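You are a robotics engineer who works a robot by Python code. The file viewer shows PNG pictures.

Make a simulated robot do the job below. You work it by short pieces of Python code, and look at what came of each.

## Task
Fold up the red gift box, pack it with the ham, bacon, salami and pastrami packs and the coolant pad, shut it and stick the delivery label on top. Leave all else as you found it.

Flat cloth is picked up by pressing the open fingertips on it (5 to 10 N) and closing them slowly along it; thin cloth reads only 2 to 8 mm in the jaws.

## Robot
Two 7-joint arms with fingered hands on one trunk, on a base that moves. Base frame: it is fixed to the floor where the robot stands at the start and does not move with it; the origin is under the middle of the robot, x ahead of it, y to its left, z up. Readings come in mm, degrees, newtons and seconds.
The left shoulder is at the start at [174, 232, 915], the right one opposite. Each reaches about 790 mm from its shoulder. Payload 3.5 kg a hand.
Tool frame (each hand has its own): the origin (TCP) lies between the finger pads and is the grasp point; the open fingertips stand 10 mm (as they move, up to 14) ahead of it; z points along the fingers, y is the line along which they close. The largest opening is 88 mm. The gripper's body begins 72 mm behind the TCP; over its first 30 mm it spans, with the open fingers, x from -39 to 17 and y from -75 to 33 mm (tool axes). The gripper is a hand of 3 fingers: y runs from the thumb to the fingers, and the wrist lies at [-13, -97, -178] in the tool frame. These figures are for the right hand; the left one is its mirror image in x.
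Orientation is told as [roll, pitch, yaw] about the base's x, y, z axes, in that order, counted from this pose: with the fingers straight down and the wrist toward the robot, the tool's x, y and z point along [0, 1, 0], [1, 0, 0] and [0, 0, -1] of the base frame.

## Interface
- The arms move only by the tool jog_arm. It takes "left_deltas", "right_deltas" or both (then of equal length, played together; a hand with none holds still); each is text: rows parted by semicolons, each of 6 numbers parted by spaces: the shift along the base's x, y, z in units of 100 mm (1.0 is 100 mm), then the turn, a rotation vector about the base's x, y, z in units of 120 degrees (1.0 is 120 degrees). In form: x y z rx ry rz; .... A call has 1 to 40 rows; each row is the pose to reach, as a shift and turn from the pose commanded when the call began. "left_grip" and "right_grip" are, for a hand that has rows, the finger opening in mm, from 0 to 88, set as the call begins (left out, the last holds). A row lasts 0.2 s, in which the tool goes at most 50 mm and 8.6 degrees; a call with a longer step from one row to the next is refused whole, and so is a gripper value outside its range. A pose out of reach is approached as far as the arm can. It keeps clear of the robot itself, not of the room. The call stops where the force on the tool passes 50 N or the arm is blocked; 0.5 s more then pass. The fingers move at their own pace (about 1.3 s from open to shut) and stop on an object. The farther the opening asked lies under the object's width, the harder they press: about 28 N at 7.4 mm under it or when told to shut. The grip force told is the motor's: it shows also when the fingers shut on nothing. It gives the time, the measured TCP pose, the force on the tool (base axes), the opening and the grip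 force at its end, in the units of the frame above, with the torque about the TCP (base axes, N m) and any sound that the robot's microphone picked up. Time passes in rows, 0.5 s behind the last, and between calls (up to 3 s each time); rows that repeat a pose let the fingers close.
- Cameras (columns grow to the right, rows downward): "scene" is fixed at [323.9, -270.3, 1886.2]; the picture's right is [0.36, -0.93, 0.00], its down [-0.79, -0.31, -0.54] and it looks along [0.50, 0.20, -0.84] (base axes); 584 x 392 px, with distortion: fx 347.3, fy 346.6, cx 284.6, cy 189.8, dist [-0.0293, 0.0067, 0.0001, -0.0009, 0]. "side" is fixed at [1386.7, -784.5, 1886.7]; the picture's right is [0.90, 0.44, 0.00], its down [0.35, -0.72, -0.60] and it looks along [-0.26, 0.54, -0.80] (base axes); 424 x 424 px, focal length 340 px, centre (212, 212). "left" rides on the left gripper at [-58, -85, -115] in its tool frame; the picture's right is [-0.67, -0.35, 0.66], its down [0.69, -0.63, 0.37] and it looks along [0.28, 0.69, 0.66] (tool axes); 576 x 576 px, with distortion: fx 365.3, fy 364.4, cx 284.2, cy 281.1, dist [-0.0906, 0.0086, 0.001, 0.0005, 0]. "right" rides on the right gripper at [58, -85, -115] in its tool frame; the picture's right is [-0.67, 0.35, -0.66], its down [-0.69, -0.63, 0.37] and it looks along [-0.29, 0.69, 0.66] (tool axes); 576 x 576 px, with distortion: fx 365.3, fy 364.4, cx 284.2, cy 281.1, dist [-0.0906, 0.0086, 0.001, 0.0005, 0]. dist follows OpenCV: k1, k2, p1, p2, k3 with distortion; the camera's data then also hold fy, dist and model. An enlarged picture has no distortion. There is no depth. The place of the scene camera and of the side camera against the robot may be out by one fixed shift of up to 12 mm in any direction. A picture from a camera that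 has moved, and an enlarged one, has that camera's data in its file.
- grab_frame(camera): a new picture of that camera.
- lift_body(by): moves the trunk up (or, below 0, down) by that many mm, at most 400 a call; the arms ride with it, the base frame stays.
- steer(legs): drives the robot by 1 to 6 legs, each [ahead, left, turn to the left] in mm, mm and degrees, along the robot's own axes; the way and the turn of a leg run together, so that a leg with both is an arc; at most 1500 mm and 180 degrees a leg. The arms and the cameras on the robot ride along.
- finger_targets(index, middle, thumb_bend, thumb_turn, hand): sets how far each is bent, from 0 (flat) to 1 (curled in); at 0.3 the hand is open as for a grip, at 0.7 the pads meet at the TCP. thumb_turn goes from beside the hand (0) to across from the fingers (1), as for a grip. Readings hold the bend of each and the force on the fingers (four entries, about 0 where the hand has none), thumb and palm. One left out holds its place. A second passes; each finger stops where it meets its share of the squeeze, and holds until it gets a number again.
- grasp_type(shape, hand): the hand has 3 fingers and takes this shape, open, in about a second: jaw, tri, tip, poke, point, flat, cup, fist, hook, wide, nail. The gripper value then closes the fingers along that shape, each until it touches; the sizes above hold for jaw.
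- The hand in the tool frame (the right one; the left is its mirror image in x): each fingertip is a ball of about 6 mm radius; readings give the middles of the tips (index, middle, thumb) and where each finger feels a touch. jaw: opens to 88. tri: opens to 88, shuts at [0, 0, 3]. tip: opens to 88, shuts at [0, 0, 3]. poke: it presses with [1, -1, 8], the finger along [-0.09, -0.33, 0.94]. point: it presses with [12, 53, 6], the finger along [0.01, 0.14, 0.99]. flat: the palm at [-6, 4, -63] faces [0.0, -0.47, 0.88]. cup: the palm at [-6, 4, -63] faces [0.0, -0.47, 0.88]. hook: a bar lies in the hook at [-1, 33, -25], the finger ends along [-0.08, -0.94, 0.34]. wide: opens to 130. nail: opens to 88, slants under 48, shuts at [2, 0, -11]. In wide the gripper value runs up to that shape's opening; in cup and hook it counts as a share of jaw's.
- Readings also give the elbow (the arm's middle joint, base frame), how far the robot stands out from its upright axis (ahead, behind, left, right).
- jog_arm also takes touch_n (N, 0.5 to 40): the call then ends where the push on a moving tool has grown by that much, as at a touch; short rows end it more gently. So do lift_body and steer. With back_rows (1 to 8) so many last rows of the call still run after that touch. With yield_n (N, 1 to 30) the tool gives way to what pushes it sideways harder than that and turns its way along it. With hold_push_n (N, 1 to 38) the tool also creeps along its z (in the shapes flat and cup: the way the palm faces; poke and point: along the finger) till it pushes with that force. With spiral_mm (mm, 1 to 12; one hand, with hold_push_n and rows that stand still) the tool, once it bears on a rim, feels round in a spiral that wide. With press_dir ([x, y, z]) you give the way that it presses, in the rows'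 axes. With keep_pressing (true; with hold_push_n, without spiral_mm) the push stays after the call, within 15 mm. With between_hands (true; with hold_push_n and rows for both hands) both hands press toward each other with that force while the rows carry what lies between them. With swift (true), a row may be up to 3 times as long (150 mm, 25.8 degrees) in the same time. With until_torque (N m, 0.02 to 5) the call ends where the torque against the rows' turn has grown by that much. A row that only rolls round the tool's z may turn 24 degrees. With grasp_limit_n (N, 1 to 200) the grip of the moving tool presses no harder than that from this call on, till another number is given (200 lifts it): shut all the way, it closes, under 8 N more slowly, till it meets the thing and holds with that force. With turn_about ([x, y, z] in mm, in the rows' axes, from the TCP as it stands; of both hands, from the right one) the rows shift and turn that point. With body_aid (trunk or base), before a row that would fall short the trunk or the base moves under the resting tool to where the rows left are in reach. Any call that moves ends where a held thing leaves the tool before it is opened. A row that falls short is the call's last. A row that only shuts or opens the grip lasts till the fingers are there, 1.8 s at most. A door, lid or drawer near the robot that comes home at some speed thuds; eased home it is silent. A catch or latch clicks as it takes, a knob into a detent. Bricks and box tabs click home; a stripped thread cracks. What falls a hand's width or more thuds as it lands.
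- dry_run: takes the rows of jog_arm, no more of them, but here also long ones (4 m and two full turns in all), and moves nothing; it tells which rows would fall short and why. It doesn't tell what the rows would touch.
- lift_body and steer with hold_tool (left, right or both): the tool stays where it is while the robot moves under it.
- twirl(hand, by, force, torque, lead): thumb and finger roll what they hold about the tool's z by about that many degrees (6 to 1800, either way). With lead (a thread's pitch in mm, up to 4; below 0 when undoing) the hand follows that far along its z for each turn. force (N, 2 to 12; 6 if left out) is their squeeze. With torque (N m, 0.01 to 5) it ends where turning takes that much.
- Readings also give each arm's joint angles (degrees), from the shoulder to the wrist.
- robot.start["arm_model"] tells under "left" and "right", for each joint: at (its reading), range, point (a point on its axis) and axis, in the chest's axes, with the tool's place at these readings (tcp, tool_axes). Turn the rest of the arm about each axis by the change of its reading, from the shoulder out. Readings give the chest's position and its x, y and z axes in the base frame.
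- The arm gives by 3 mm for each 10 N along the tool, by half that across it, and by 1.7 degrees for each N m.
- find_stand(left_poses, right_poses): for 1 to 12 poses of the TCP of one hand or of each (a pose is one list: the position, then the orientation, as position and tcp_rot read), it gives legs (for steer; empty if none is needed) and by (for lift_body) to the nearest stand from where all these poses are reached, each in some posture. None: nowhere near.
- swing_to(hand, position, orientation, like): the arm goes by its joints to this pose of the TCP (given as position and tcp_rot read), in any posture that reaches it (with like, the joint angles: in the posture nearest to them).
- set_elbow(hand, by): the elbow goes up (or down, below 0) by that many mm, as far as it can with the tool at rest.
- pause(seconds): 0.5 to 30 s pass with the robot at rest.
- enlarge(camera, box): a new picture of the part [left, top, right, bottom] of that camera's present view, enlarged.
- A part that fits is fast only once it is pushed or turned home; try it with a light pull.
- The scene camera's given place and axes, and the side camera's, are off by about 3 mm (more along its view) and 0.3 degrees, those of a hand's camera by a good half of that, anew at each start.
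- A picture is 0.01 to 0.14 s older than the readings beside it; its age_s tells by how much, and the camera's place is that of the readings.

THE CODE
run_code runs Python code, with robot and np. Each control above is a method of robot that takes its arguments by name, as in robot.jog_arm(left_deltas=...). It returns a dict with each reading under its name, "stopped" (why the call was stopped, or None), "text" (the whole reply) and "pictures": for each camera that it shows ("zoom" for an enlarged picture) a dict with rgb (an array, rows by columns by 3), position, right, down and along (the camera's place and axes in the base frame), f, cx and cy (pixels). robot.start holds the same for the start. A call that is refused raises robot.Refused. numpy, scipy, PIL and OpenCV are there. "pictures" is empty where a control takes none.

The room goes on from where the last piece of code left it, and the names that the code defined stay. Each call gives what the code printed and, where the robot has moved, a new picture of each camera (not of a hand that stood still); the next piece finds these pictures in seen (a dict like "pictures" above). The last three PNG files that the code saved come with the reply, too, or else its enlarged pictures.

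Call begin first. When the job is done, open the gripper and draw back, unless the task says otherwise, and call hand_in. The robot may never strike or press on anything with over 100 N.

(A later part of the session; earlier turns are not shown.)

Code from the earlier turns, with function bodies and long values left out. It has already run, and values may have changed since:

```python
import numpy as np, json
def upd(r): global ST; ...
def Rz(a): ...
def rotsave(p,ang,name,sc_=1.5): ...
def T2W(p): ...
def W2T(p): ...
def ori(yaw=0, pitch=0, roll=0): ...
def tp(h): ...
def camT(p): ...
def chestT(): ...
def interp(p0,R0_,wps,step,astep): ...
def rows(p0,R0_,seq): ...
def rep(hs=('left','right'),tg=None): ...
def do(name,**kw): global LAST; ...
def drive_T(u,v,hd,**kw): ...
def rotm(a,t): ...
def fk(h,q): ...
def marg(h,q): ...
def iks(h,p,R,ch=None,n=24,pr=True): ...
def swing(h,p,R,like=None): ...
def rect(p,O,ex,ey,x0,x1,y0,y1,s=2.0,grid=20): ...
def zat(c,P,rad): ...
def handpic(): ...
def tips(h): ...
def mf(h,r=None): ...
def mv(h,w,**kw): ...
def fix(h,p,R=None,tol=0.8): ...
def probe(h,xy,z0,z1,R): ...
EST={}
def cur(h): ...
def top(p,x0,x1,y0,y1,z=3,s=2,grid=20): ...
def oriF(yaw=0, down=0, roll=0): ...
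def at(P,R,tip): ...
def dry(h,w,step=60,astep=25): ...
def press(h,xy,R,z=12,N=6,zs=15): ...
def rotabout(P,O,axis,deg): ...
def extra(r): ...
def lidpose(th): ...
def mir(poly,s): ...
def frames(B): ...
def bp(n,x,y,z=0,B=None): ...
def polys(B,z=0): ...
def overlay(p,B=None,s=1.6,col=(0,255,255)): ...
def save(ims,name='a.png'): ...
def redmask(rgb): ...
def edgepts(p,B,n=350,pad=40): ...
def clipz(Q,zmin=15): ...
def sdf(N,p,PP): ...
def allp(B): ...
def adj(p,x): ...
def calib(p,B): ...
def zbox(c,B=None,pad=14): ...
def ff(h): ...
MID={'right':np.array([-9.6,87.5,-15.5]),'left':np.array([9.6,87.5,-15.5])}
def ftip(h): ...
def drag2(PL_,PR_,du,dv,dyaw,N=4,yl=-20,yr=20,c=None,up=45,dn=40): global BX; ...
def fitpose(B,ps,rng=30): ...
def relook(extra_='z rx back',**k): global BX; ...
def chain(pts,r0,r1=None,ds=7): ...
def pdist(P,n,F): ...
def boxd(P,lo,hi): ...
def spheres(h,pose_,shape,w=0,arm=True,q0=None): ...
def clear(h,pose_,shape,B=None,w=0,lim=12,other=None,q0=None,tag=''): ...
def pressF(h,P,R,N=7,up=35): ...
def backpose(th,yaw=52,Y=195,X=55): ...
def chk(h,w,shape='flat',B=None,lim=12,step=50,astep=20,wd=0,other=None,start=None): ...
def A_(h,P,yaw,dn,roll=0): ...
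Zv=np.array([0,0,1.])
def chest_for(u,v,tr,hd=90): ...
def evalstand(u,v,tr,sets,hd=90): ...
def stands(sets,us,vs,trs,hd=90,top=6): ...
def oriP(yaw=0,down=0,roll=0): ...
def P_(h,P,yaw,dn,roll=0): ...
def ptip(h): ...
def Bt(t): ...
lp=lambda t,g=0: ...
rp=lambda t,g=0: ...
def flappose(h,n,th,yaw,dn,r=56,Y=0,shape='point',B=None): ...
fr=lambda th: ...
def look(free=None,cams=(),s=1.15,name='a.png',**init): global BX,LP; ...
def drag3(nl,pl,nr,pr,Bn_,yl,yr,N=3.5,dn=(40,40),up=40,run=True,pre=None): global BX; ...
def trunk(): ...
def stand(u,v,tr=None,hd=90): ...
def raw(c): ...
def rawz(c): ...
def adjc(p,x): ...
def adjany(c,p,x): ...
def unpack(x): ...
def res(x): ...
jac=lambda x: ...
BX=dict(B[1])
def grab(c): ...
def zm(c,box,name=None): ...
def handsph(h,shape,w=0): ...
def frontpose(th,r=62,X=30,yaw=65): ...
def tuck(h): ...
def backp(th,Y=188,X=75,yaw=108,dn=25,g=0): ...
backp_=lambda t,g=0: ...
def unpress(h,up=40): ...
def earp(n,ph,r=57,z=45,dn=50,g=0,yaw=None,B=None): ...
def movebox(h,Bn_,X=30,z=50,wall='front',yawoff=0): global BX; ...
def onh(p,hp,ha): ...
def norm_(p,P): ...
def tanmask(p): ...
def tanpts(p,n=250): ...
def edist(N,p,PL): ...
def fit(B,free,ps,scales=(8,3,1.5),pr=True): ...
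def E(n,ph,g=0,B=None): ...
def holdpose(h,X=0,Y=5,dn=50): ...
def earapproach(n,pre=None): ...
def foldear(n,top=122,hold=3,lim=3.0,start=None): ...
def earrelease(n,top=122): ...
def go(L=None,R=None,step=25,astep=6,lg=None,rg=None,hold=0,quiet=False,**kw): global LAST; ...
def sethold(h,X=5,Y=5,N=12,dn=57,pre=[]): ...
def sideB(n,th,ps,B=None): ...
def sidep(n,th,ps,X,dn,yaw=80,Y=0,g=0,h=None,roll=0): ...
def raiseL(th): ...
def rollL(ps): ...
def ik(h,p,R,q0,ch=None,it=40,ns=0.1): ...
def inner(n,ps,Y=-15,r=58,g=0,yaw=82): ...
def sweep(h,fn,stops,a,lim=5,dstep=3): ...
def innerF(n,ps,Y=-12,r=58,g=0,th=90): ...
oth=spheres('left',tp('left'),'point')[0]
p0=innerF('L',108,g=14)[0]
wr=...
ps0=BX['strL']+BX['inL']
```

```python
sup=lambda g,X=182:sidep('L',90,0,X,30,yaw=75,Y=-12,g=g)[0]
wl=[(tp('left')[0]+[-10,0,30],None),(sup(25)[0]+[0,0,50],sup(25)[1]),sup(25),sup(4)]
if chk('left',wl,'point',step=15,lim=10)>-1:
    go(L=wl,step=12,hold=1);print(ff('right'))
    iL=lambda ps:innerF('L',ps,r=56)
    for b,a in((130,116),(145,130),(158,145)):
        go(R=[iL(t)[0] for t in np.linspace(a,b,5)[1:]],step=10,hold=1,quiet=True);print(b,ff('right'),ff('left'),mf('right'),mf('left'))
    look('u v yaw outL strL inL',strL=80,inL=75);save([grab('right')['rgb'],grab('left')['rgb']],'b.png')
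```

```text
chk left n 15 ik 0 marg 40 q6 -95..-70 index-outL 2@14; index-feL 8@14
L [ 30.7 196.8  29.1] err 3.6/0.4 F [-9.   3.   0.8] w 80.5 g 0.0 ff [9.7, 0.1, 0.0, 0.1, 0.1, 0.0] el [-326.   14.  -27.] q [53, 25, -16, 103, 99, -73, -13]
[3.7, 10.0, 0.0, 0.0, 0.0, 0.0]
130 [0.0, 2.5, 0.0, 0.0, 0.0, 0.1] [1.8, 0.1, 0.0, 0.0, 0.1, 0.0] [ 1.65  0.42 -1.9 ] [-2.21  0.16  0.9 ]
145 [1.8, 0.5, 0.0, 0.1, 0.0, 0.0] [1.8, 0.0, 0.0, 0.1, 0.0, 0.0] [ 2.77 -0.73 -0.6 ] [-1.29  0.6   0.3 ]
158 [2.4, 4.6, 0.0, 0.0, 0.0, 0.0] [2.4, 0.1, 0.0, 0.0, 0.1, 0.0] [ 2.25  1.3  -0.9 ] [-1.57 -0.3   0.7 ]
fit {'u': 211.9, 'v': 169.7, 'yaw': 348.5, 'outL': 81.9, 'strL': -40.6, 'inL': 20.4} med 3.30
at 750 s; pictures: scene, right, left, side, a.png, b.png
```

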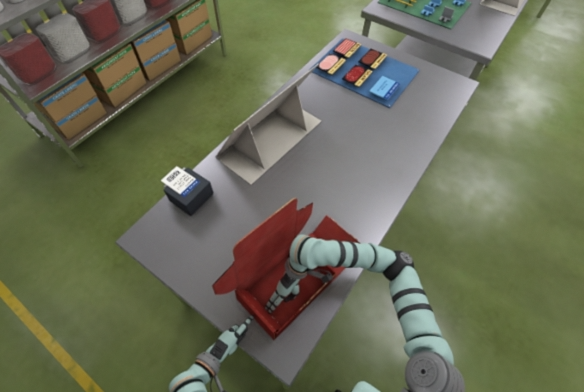

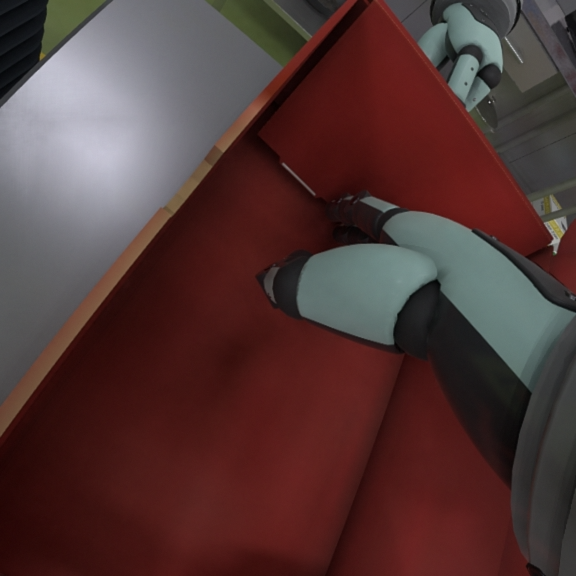

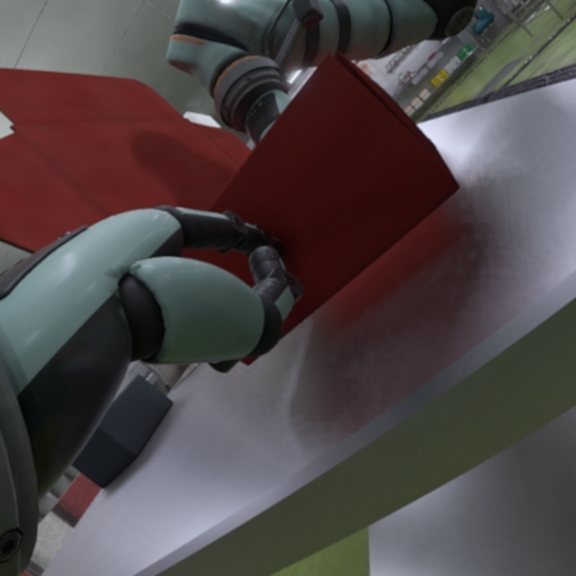

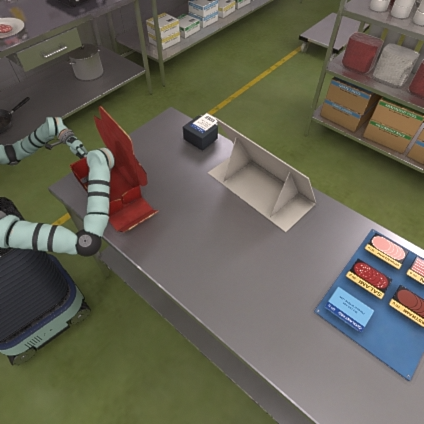

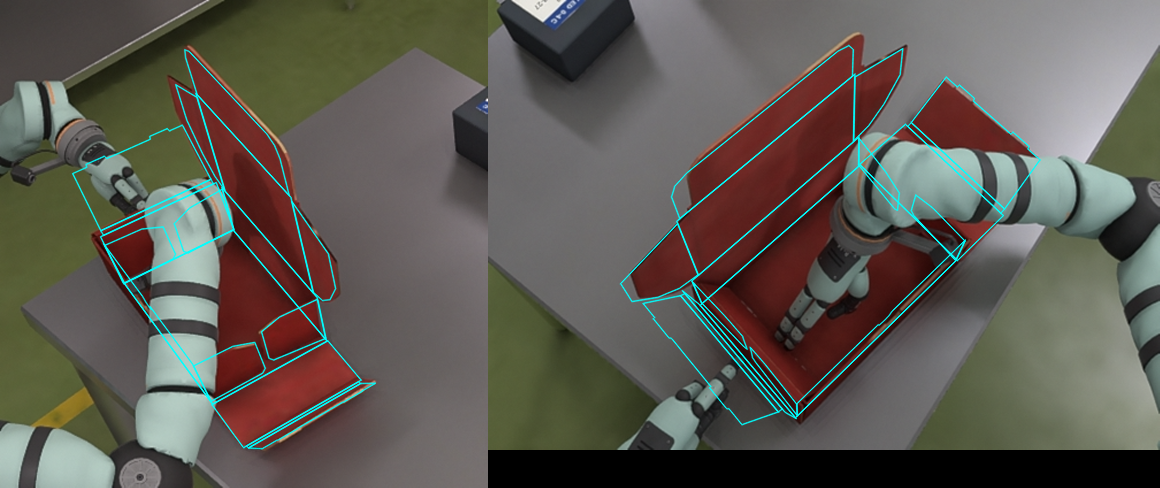

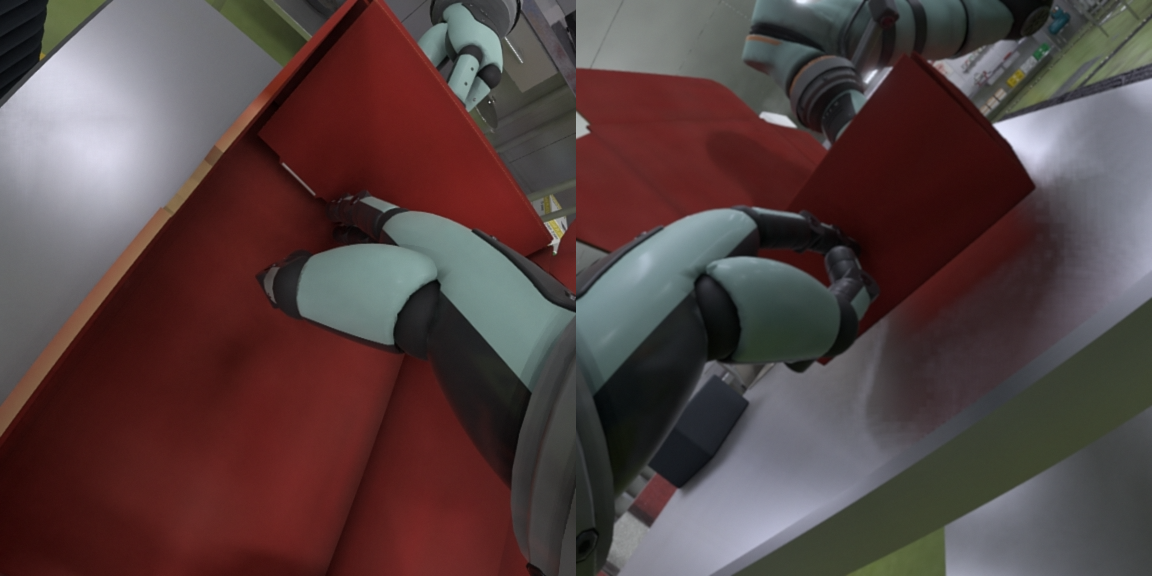

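```python
BX.update(u=212,v=172,yaw=348.5,outL=85,strL=80,inL=72,z=10,ry=5,rx=0)
look('u v yaw z ry rx back',cams=[])
Rb,tb=frames(BX)['base'];print('tips in box frame R',((tips('right')-tb)@Rb).round(),'L',((tips('left')-tb)@Rb).round()[0],LAST.get('right_touch'))
save([overlay(grab('right'),s=1),overlay(grab('left'),s=1)],'b.png')
z=zat('scene',tips('right')[1],70);save([z['rgb']],'c.png')
```

```text
fit {'u': 207.1, 'v': 164.8, 'yaw': 349.8, 'z': 11.8, 'ry': 3.1, 'rx': 0.8, 'back': 87.0} med 1.63
tips in box frame R [[-80. -17.  19.]
 [-81.  -2.   9.]
 [-28. -27.  36.]] L [-135.    0.   43.] [[13.9, 85.8, -18.7], [-2.0, 88.6, -13.7], None]
at 750 s; pictures: a.png, b.png, c.png
```

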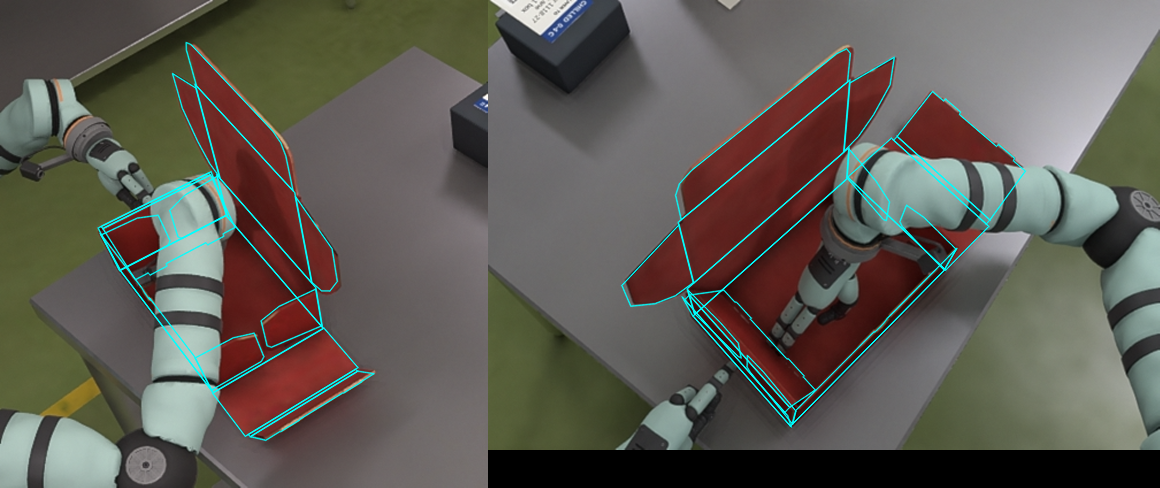

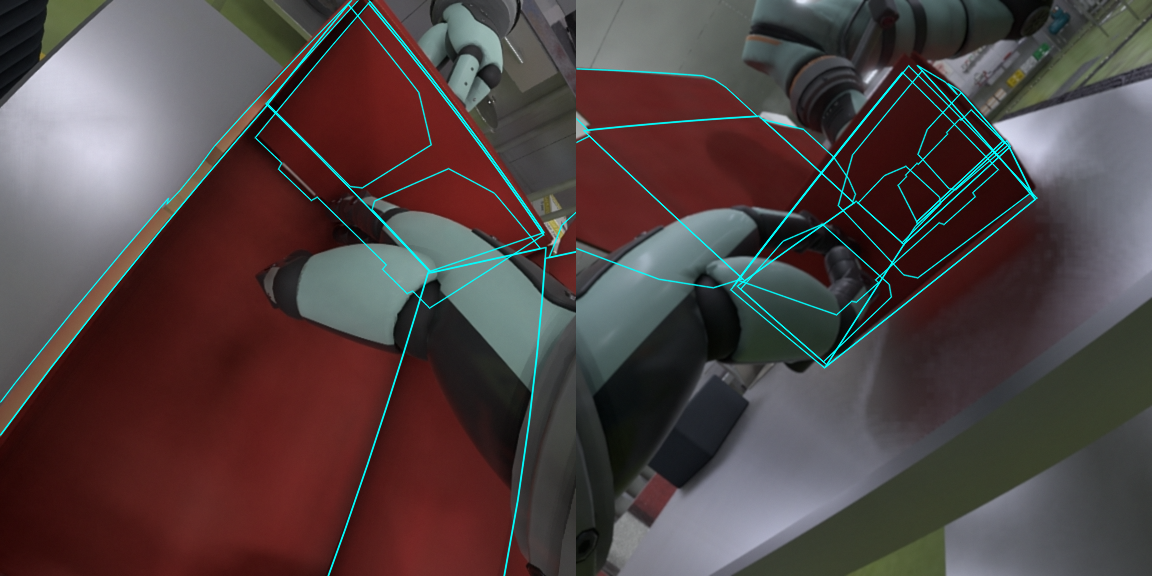

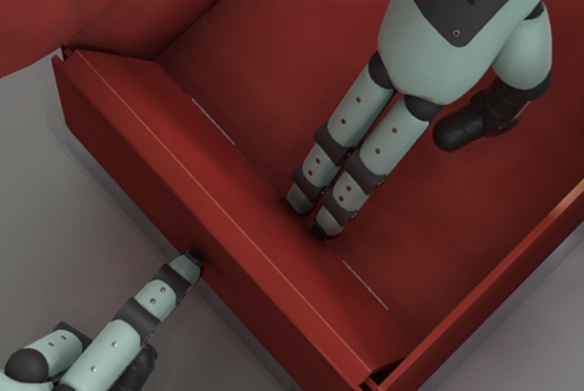

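```python
go(L=(tp('left')[0]+[0,0,-14],None),R=(tp('right')[0]+[0,0,-14],None),step=4,hold=1)
BX.update(z=2,ry=0,rx=0);look('u v yaw z ry back')
def inbox(h): Rb,tb=frames(BX)['base'];return ((tips(h)-tb)@Rb).round()
print(inbox('right'),inbox('left')[0])
```

```text
L [ 33.9 196.9  14. ] err 0.7/0.3 F [-1.4  0.2 -0.1] w 80.6 g 0.0 ff [1.2, 0.0, 0.1, 0.0, 0.0, 0.0] el [-326.    8.  -33.] q [52, 24, -16, 102, 99, -73, -16]
R [210.7 148.1  14.7] err 2.8/1.3 F [ 1.4  0.2 -0.6] w 40.1 g 0.5 ff [0.0, 1.4, 0.1, 0.1, 0.0, 0.0] el [422. -80. 103.] q [66, 58, -26, 104, 126, -111, 6]
fit {'u': 210.5, 'v': 168.8, 'yaw': 349.5, 'z': 0.0, 'ry': 0.3, 'back': 88.0} med 1.37
[[-80. -22.  19.]
 [-79.  -7.   8.]
 [-26. -32.  32.]] [-135.   -5.   45.]
at 753 s; pictures: scene, right, left, side, a.png
```

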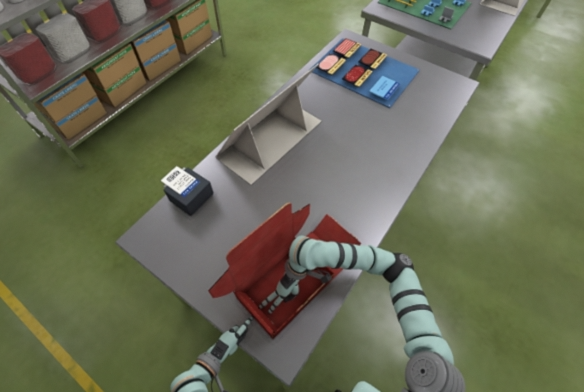

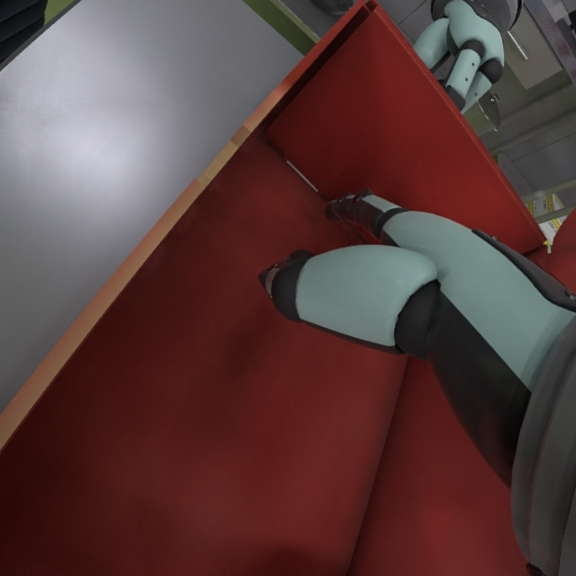

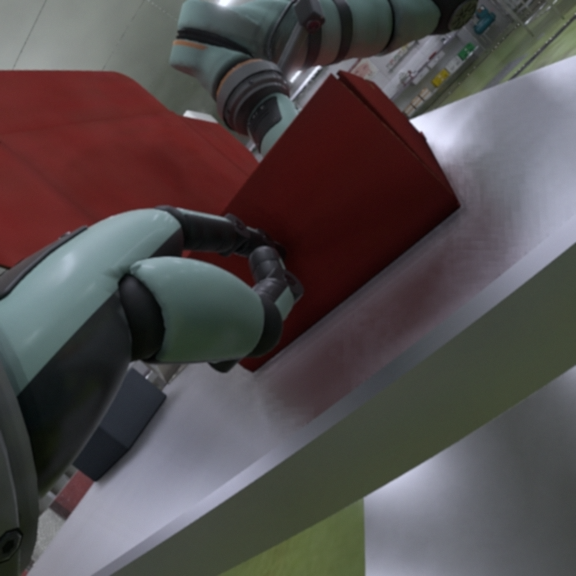

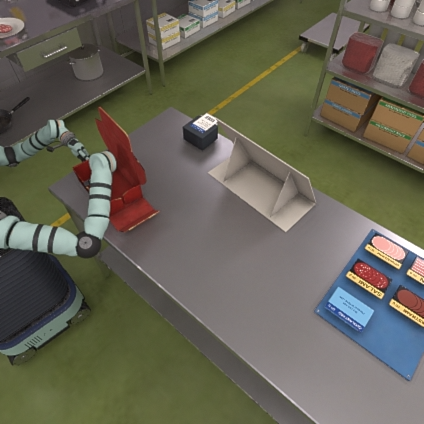

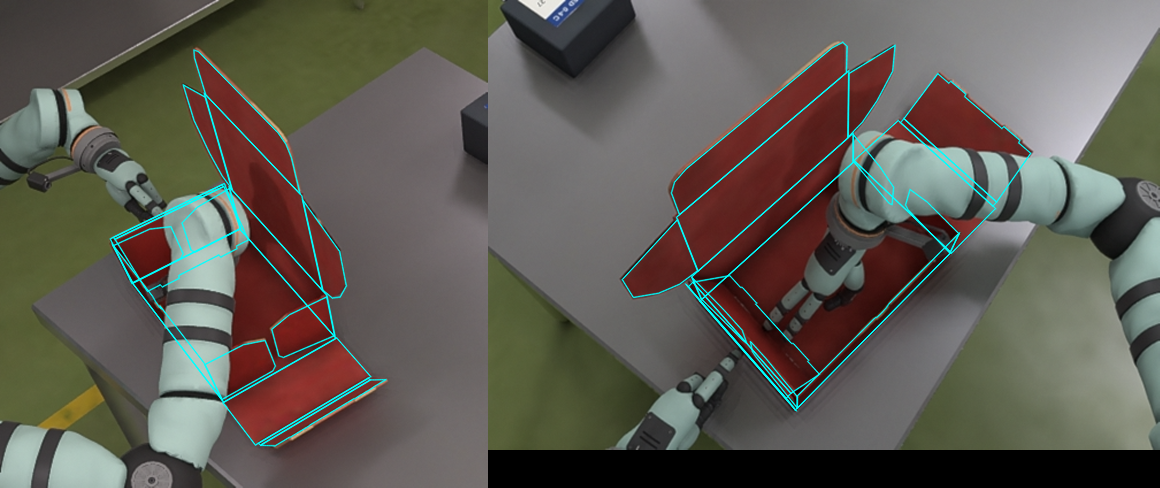

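```python
BX['z']=1.5;BX['ry']=0
ex=Rz(BX['yaw'])@[1,0,0]
go(L=(cur('left')[0]+[0,0,10]-ex*1,None),step=4,quiet=True)
def snd(r): return [l for l in r['text'].split('\n') if 'sound' in l.lower() or 'click' in l.lower() or 'heard' in l.lower()]
for i in range(9):
    r=go(R=(cur('right')[0]-ex*4+Zv*(1.5 if i<3 else 0),None),step=2,hold=1,quiet=True);print(i,inbox('right')[1],inbox('left')[0],ff('right'),ff('left'),snd(r))
    if snd(r) or max(ff('left'))>9:break
z=zat('scene',tips('right')[1],80);save([z['rgb']],'c.png')
```

```text
0 [-96.  -1.  18.] [-134.   -6.   54.] [0.0, 1.9, 0.0, 0.0, 0.1, 0.0] [1.9, 0.0, 0.0, 0.1, 0.1, 0.0] []
1 [-92. -12.  14.] [-136.   -6.   54.] [0.0, 1.0, 0.1, 0.0, 0.0, 0.0] [0.8, 0.0, 0.1, 0.1, 0.0, 0.0] []
2 [-95.  -5.  12.] [-135.   -4.   54.] [0.0, 0.7, 0.1, 0.0, 0.0, 0.0] [1.0, 0.0, 0.0, 0.1, 0.1, 0.0] []
3 [-100.   -5.   16.] [-138.   -6.   53.] [0.0, 6.5, 0.0, 0.0, 0.1, 0.0] [5.4, 0.0, 0.1, 0.0, 0.0, 0.0] []
4 [-99. -12.  12.] [-137.   -6.   54.] [1.4, 5.0, 0.0, 0.0, 0.1, 0.1] [6.3, 0.0, 0.0, 0.0, 0.0, 0.1] []
5 [-105.   -0.   13.] [-139.   -9.   54.] [3.7, 6.4, 0.0, 0.1, 0.0, 0.0] [9.6, 0.0, 0.1, 0.0, 0.0, 0.0] []
at 763 s; pictures: scene, right, left, side, c.png
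```

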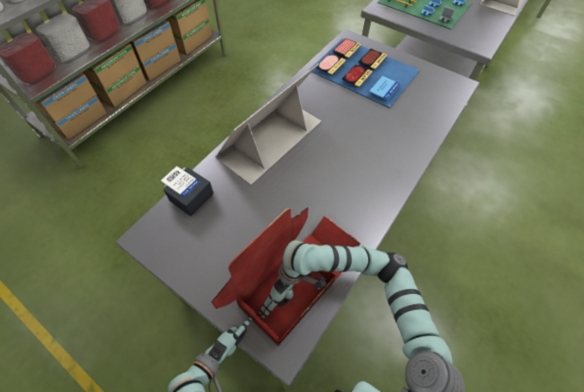

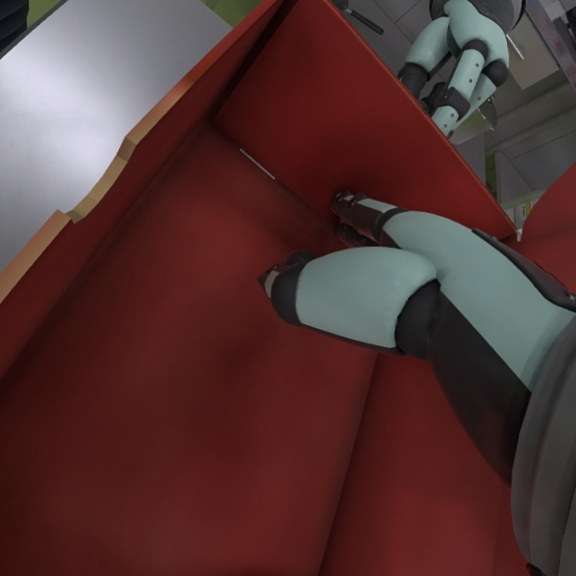

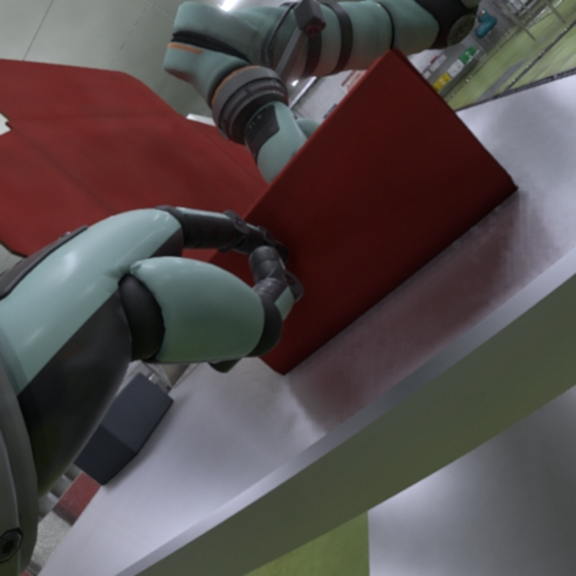

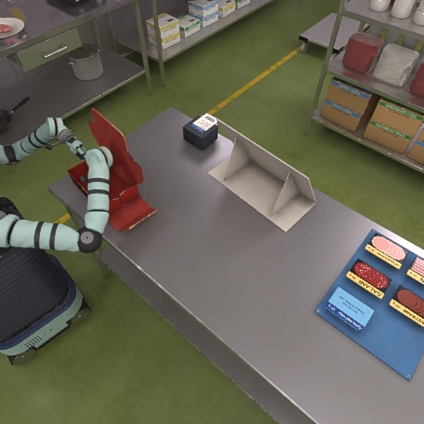

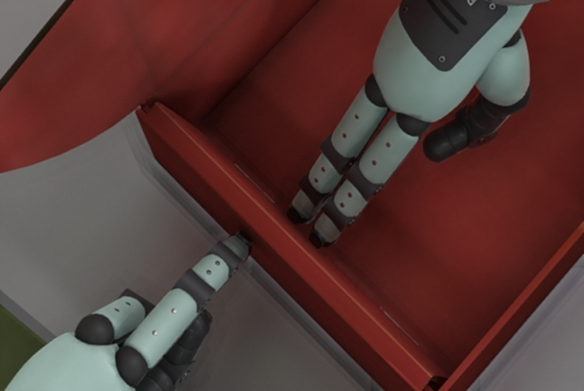

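```python
BX.update(outL=90,strL=88,inL=85);look('u v yaw z ry back')
ex=Rz(BX['yaw'])@[1,0,0];print(inbox('right'),inbox('left')[0])
for i in range(5):
    r=upd(robot.jog_arm(right_deltas=rows(np.zeros(3),np.eye(3),[(-ex*1.5,np.eye(3)),(-ex*3,np.eye(3)),(-ex*3,np.eye(3))])));LAST=r;EST.pop('right',None)
    print(i,inbox('right')[1],inbox('left')[0],ff('right'),ff('left'),mf('right'),snd(r),extra(r))
    if snd(r) or extra(r) or max(ff('left'))>18:break
z=zat('scene',tips('right')[1],80);save([z['rgb']],'c.png')
```

```text
fit {'u': 201.2, 'v': 155.1, 'yaw': 353.0, 'z': 0.4, 'ry': 0.3, 'back': 88.3} med 1.15
[[-98.  -1.  24.]
 [-97.  21.  14.]
 [-45. -12.  36.]] [-132.   15.   54.]
0 [-98.  23.  17.] [-130.   14.   55.] [0.0, 9.0, 0.1, 0.0, 0.0, 0.1] [9.7, 0.0, 0.0, 0.1, 0.1, 0.0] [8.77 0.81 3.3 ] [] []
1 [-97.  30.  15.] [-130.   23.   54.] [2.5, 6.7, 0.1, 0.0, 0.1, 0.0] [9.0, 0.0, 0.1, 0.1, 0.1, 0.0] [ 9.23 -1.76  2.3 ] [] []
2 [-106.   25.   15.] [-131.   17.   56.] [4.9, 2.3, 0.1, 0.1, 0.0, 0.0] [7.2, 0.0, 0.0, 0.1, 0.0, 0.0] [ 8.69  1.92 -0.2 ] [] []
3 [-109.   29.   16.] [-131.   22.   53.] [0.5, 7.1, 0.0, 0.0, 0.0, 0.1] [7.5, 0.0, 0.0, 0.1, 0.0, 0.1] [ 7.87 -2.11  0.7 ] [] []
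4 [-112.   27.   15.] [-133.   23.   56.] [3.2, 8.8, 0.0, 0.0, 0.1, 0.1] [12.1, 0.0, 0.1, 0.0, 0.0, 0.0] [12.15 -3.9  -0.1 ] [] []
at 769 s; pictures: scene, right, side, a.png, c.png
```

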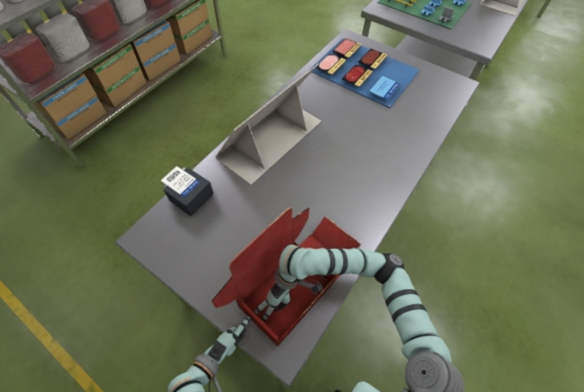

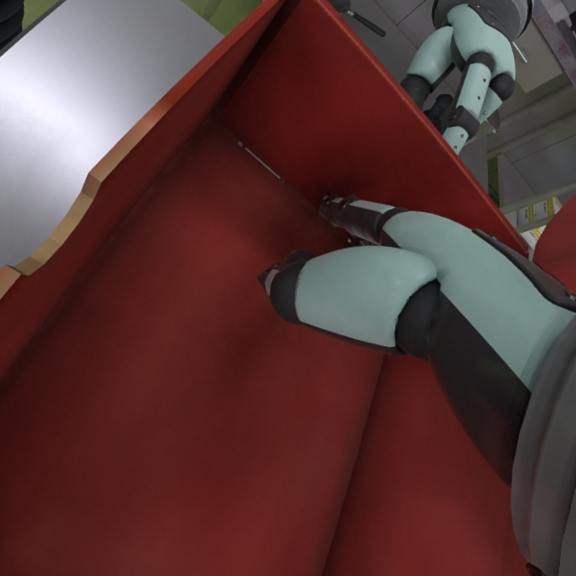

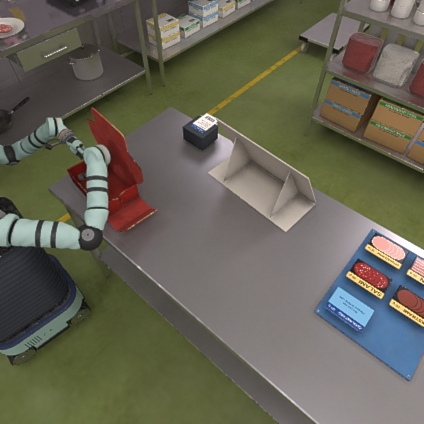

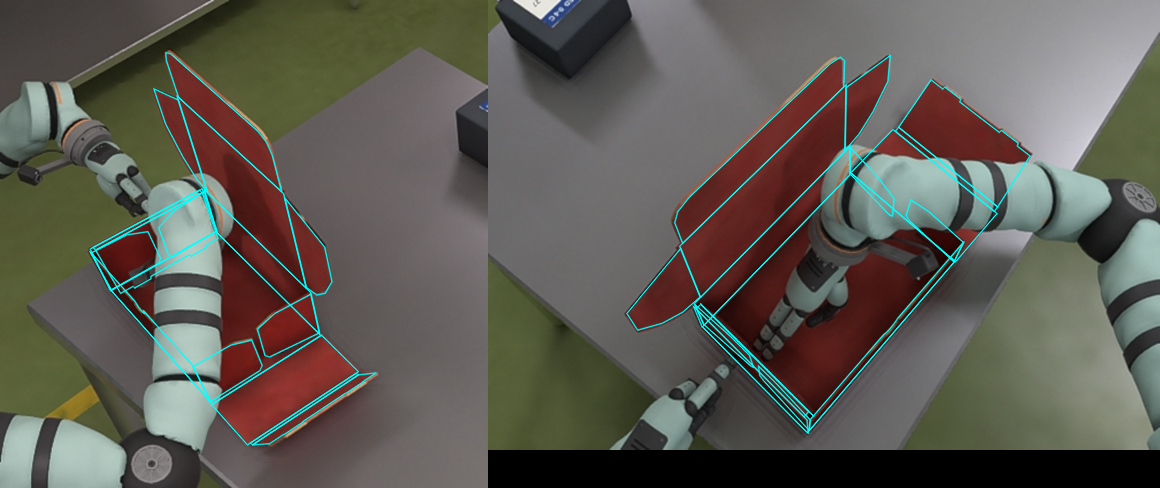

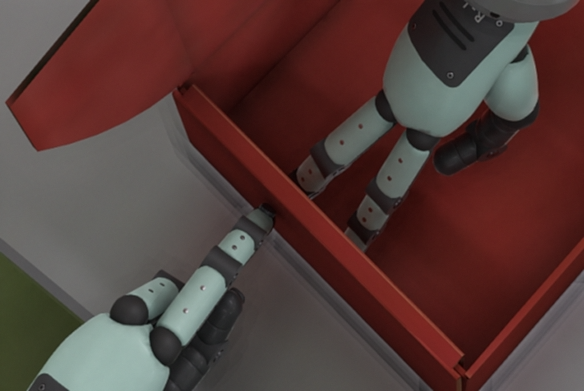

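```python
print([k for k in LAST if k not in robot.start]);Z1=zm('right',[190,90,330,230])
for i in range(4):
    r=go(R=(cur('right')[0]+ex*6,None),step=2,hold=1,quiet=True);print(i,inbox('right')[1],ff('right'),ff('left'),snd(r))
Z2=zm('right',[170,70,330,230]);save([Z1['rgb'],Z2['rgb']],'c.png')
```

```text
['left_touch', 'right_touch', "right joints allow a turn about the tool's z of"]
0 [-109.   32.   20.] [8.0, 2.9, 0.0, 0.1, 0.0, 0.0] [10.7, 0.0, 0.0, 0.0, 0.0, 0.1] []
1 [-105.   18.   15.] [0.0, 3.2, 0.0, 0.0, 0.1, 0.0] [2.9, 0.0, 0.0, 0.0, 0.0, 0.1] []
2 [-100.   18.   18.] [0.0, 0.0, 0.1, 0.0, 0.1, 0.0] [0.0, 0.0, 0.1, 0.0, 0.1, 0.0] []
3 [-94.  18.  18.] [0.0, 0.1, 0.0, 0.0, 0.0, 0.1] [0.1, 0.1, 0.0, 0.0, 0.0, 0.0] []
at 775 s; pictures: scene, right, side, c.png
```

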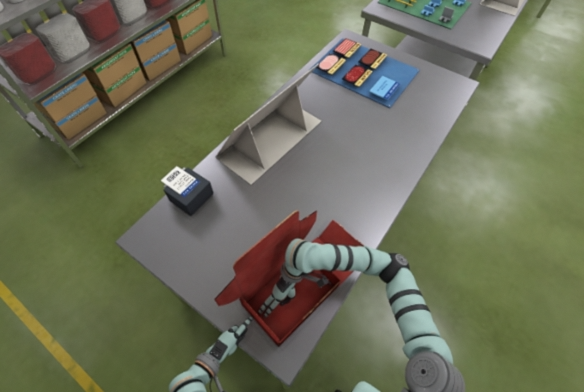

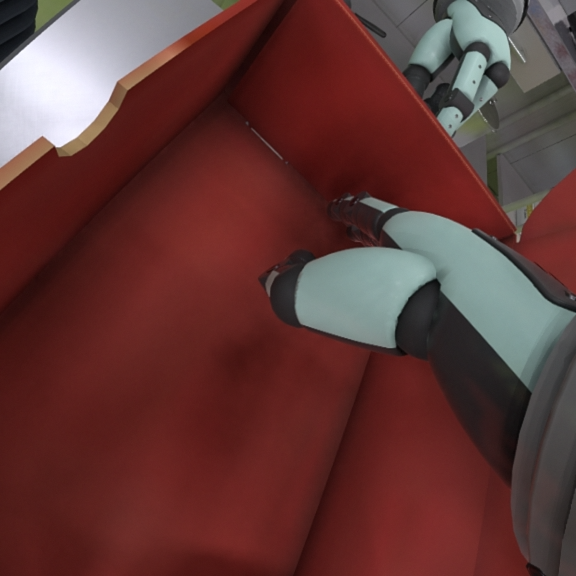

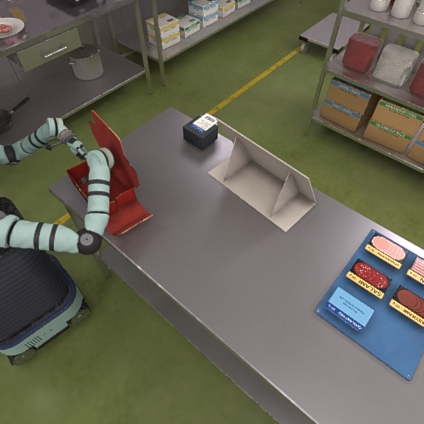

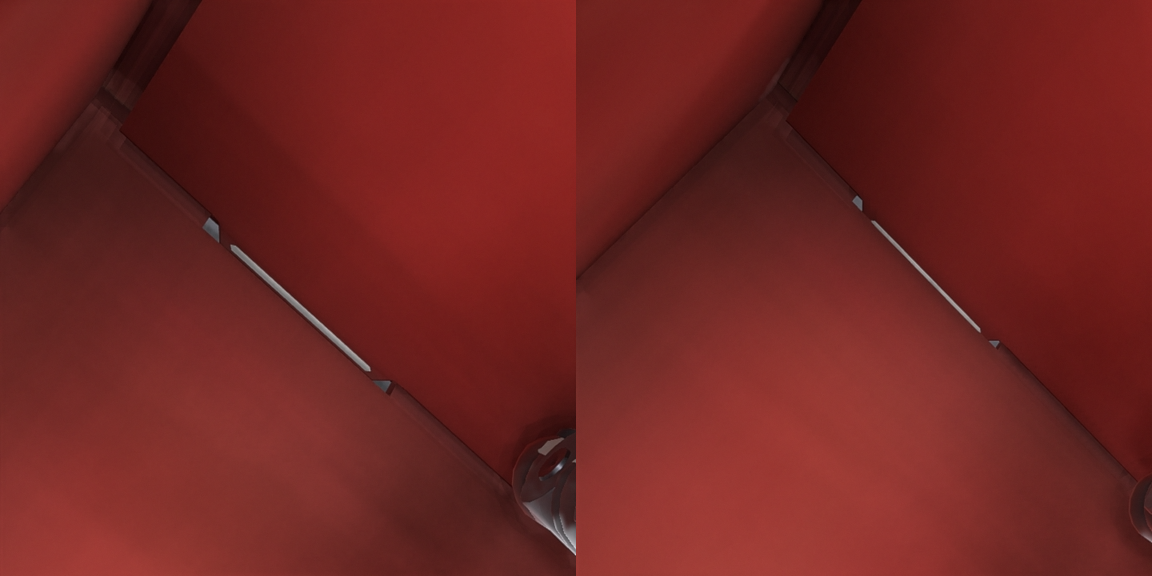

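```python
go(L=[(cur('left')[0]-ex*40,None),(cur('left')[0]-ex*80+Zv*100,None)],R=[(cur('right')[0]+ex*25+Zv*15,None),(cur('right')[0]+ex*50+Zv*70+[0,-5,0],None)],step=15,hold=1)
BX.update(outL=90,strL=90,inL=90,z=1.5,ry=0);look('u v yaw back lid front feR beR outL')
a=zat('right',bp('base',-116,42,2),40);b=zat('right',bp('base',-116,-42,2),40);save([a['rgb'],b['rgb']],'c.png')
```

```text
L [-47.4 206.1 121.9] err 2.6/0.0 F [-0.9 -0.6 -0.4] w 80.8 g 0.1 ff [0.0, 0.0, 0.1, 0.1, 0.0, 0.0] el [-386.   40.   27.] q [59, 39, -8, 107, 116, -80, -5]
R [245.4 142.6  88.7] err 2.6/0.2 F [-0.1  0.4 -0.3] w 40.5 g 0.1 ff [0.0, 0.0, 0.0, 0.1, 0.0, 0.1] el [439. -87. 159.] q [73, 67, -26, 101, 140, -117, 7]
fit {'u': 204.6, 'v': 143.5, 'yaw': 349.1, 'back': 89.7, 'lid': -0.5, 'front': 86.4, 'feR': 88.9, 'beR': 97.8, 'outL': 88.9} med 1.19
at 777 s; pictures: scene, right, left, side, a.png, c.png
```

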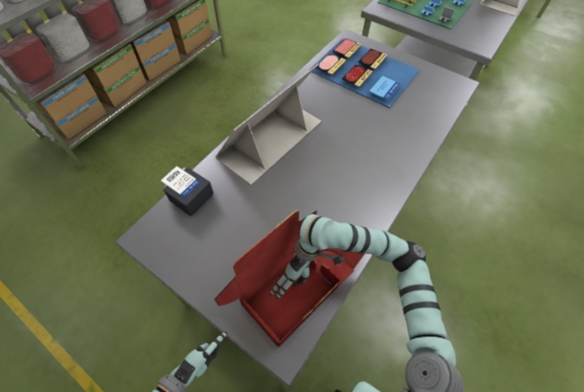

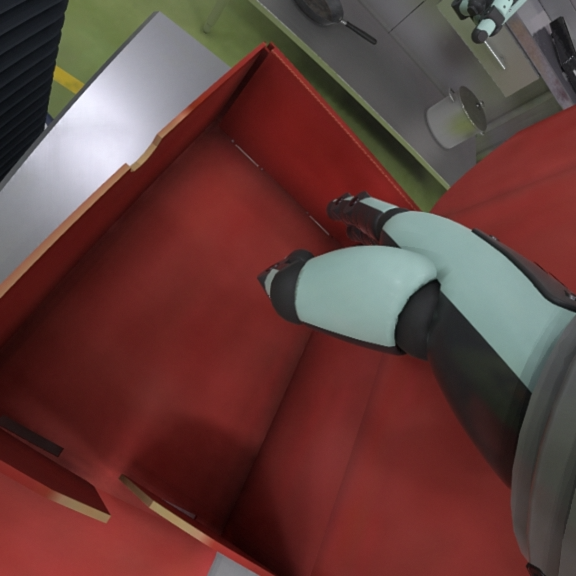

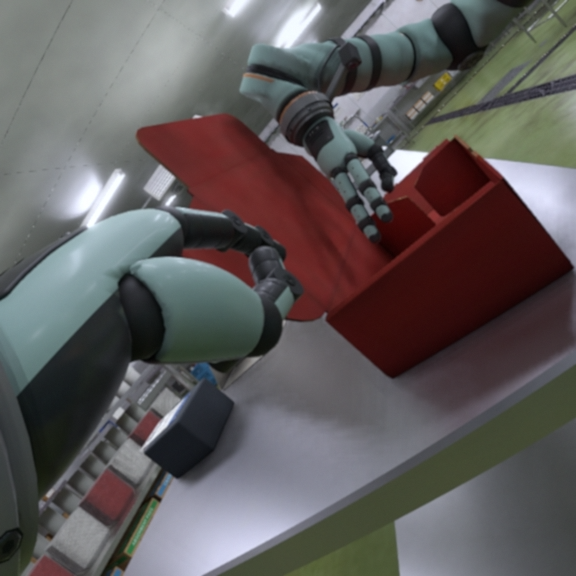

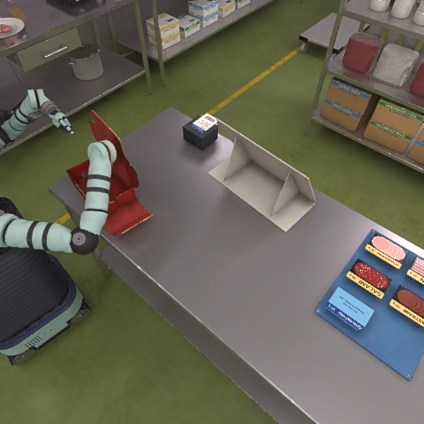

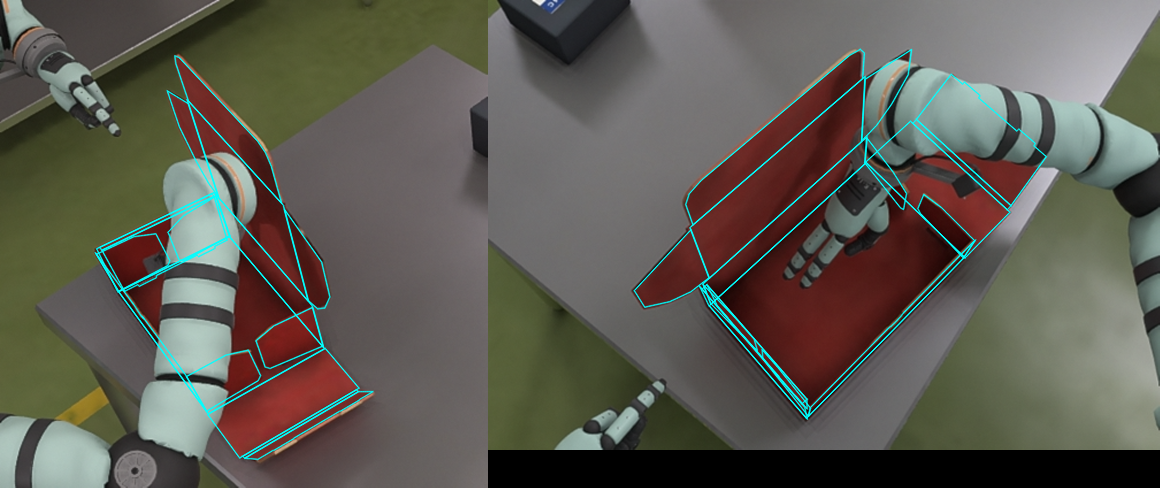

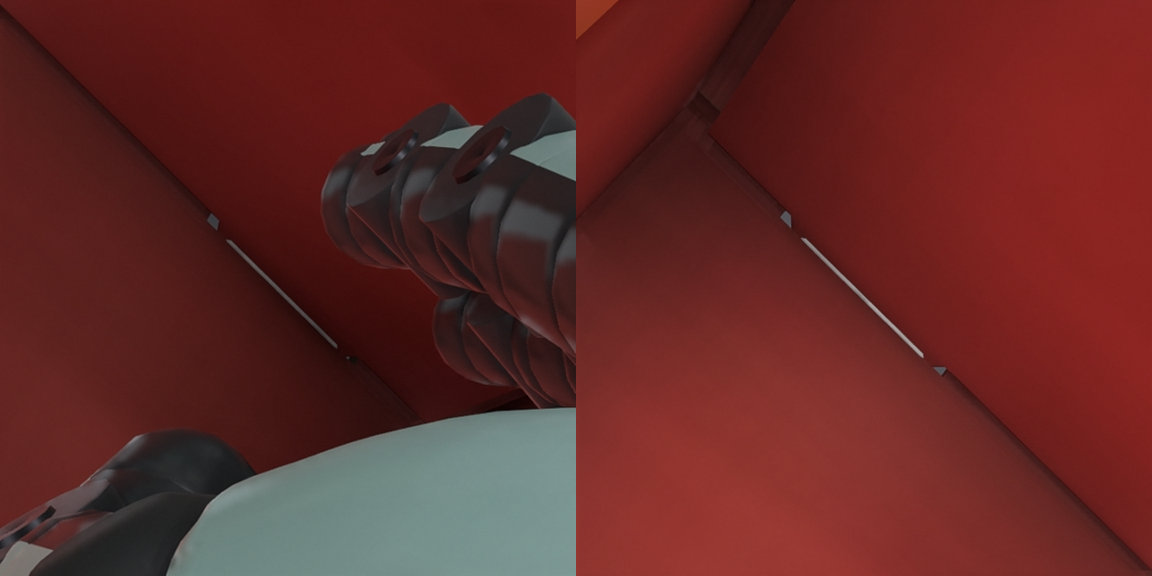

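```python
BX.update(feL=90,beL=90)
go(R=[A_('right',ftip('right')+[15,-15,70],72,50),A_('right',[330,20,190],60,45)],L=P_('left',[-120,120,190],-65,40),quiet=True)
def raiseR(t,g=0,r=46):
    th=np.clip(t,0,90);ps=np.interp(t,[-1,0,15,90,140],[52,52,63,63,113]);Bq=sideB('R',th,ps)
    P=bp('inR',207+np.interp(t,[60,110],[r,52]),np.interp(t,[30,110],[10,32]),-8-g,Bq)
    return A_('right',P,72+BX['yaw']-360,np.interp(th+ps,[52,150,200],[22,42,56])),Bq
HLP,RLh=holdpose('left',-5,3,57);HL=at(HLP,RLh,MID['left'])
sets=[('left',[HL]),('right',[raiseR(t)[0] for t in(0,30,60,90,130)]),('left',[innerF('R',t)[0] for t in(95,140,180)]),('right',[A_('right',bp('base',131,-10,55),65,30)])]
stands(sets,[100,180,260],[-360,-420,-480],[120,190,260],top=4)
oth=spheres('left',HL,'flatT',arm=False)[0]
for t in(0,30,60,90,110,130):
    x,Bq=raiseR(t);clear('right',x,'flat',Bq,other=oth,tag=t)
clear('left',HL,'flatT',Bq)
```

```text
L [-169.   109.4  168.7] err 3.1/0.3 F [ 0.  -0.8  0. ] w 80.8 g 0.0 ff [0.0, 0.0, 0.0, 0.0, 0.0, 0.0] el [-523.  -40.   97.] q [43, 68, 15, 136, 119, -80, 30]
R [389.4 -24.4 176.3] err 15.2/0.8 F [-1.1 -0.1  1.4] w 40.5 g 0.1 ff [0.0, 0.1, 0.0, 0.1, 0.0, 0.0] el [ 484. -305.  218.] q [167, 128, -118, 111, 165, -118, -4]
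   ! None ['right hand out of reach, approached as far as the arm can: row 12 (row 12: joint 1, 5 at its end (1 is at the shoulder); short by 13.0 mm and 1.0 degrees)']
((260, -420, 260), [(38, 93), (43, 55), (45, 89), (46, 55)])
((180, -420, 190), [(51, 98), (36, 68), (43, 92), (36, 62)])
((180, -480, 120), [(43, 99), (33, 75), (38, 99), (38, 73)])
((180, -360, 260), [(50, 89), (32, 61), (41, 83), (36, 52)])
0 r ik 0 m3 index-inR 3; middle-inR 0
30 r ik 0 m4 index-inR 3; middle-inR 0
60 r ik 0 m7 index-inR 3; middle-inR 0
90 r ik 0 m3 index-inR 4; middle-inR 0
110 r ik 0 m8 index-inR 4; middle-inR 0
130 r ik 0 m12 index-inR 4; middle-inR 0
 l ik 0 m40 index-base 2; index-table 5; middle-base -2; middle-table 1
at 781 s; pictures: scene, right, left, side
```

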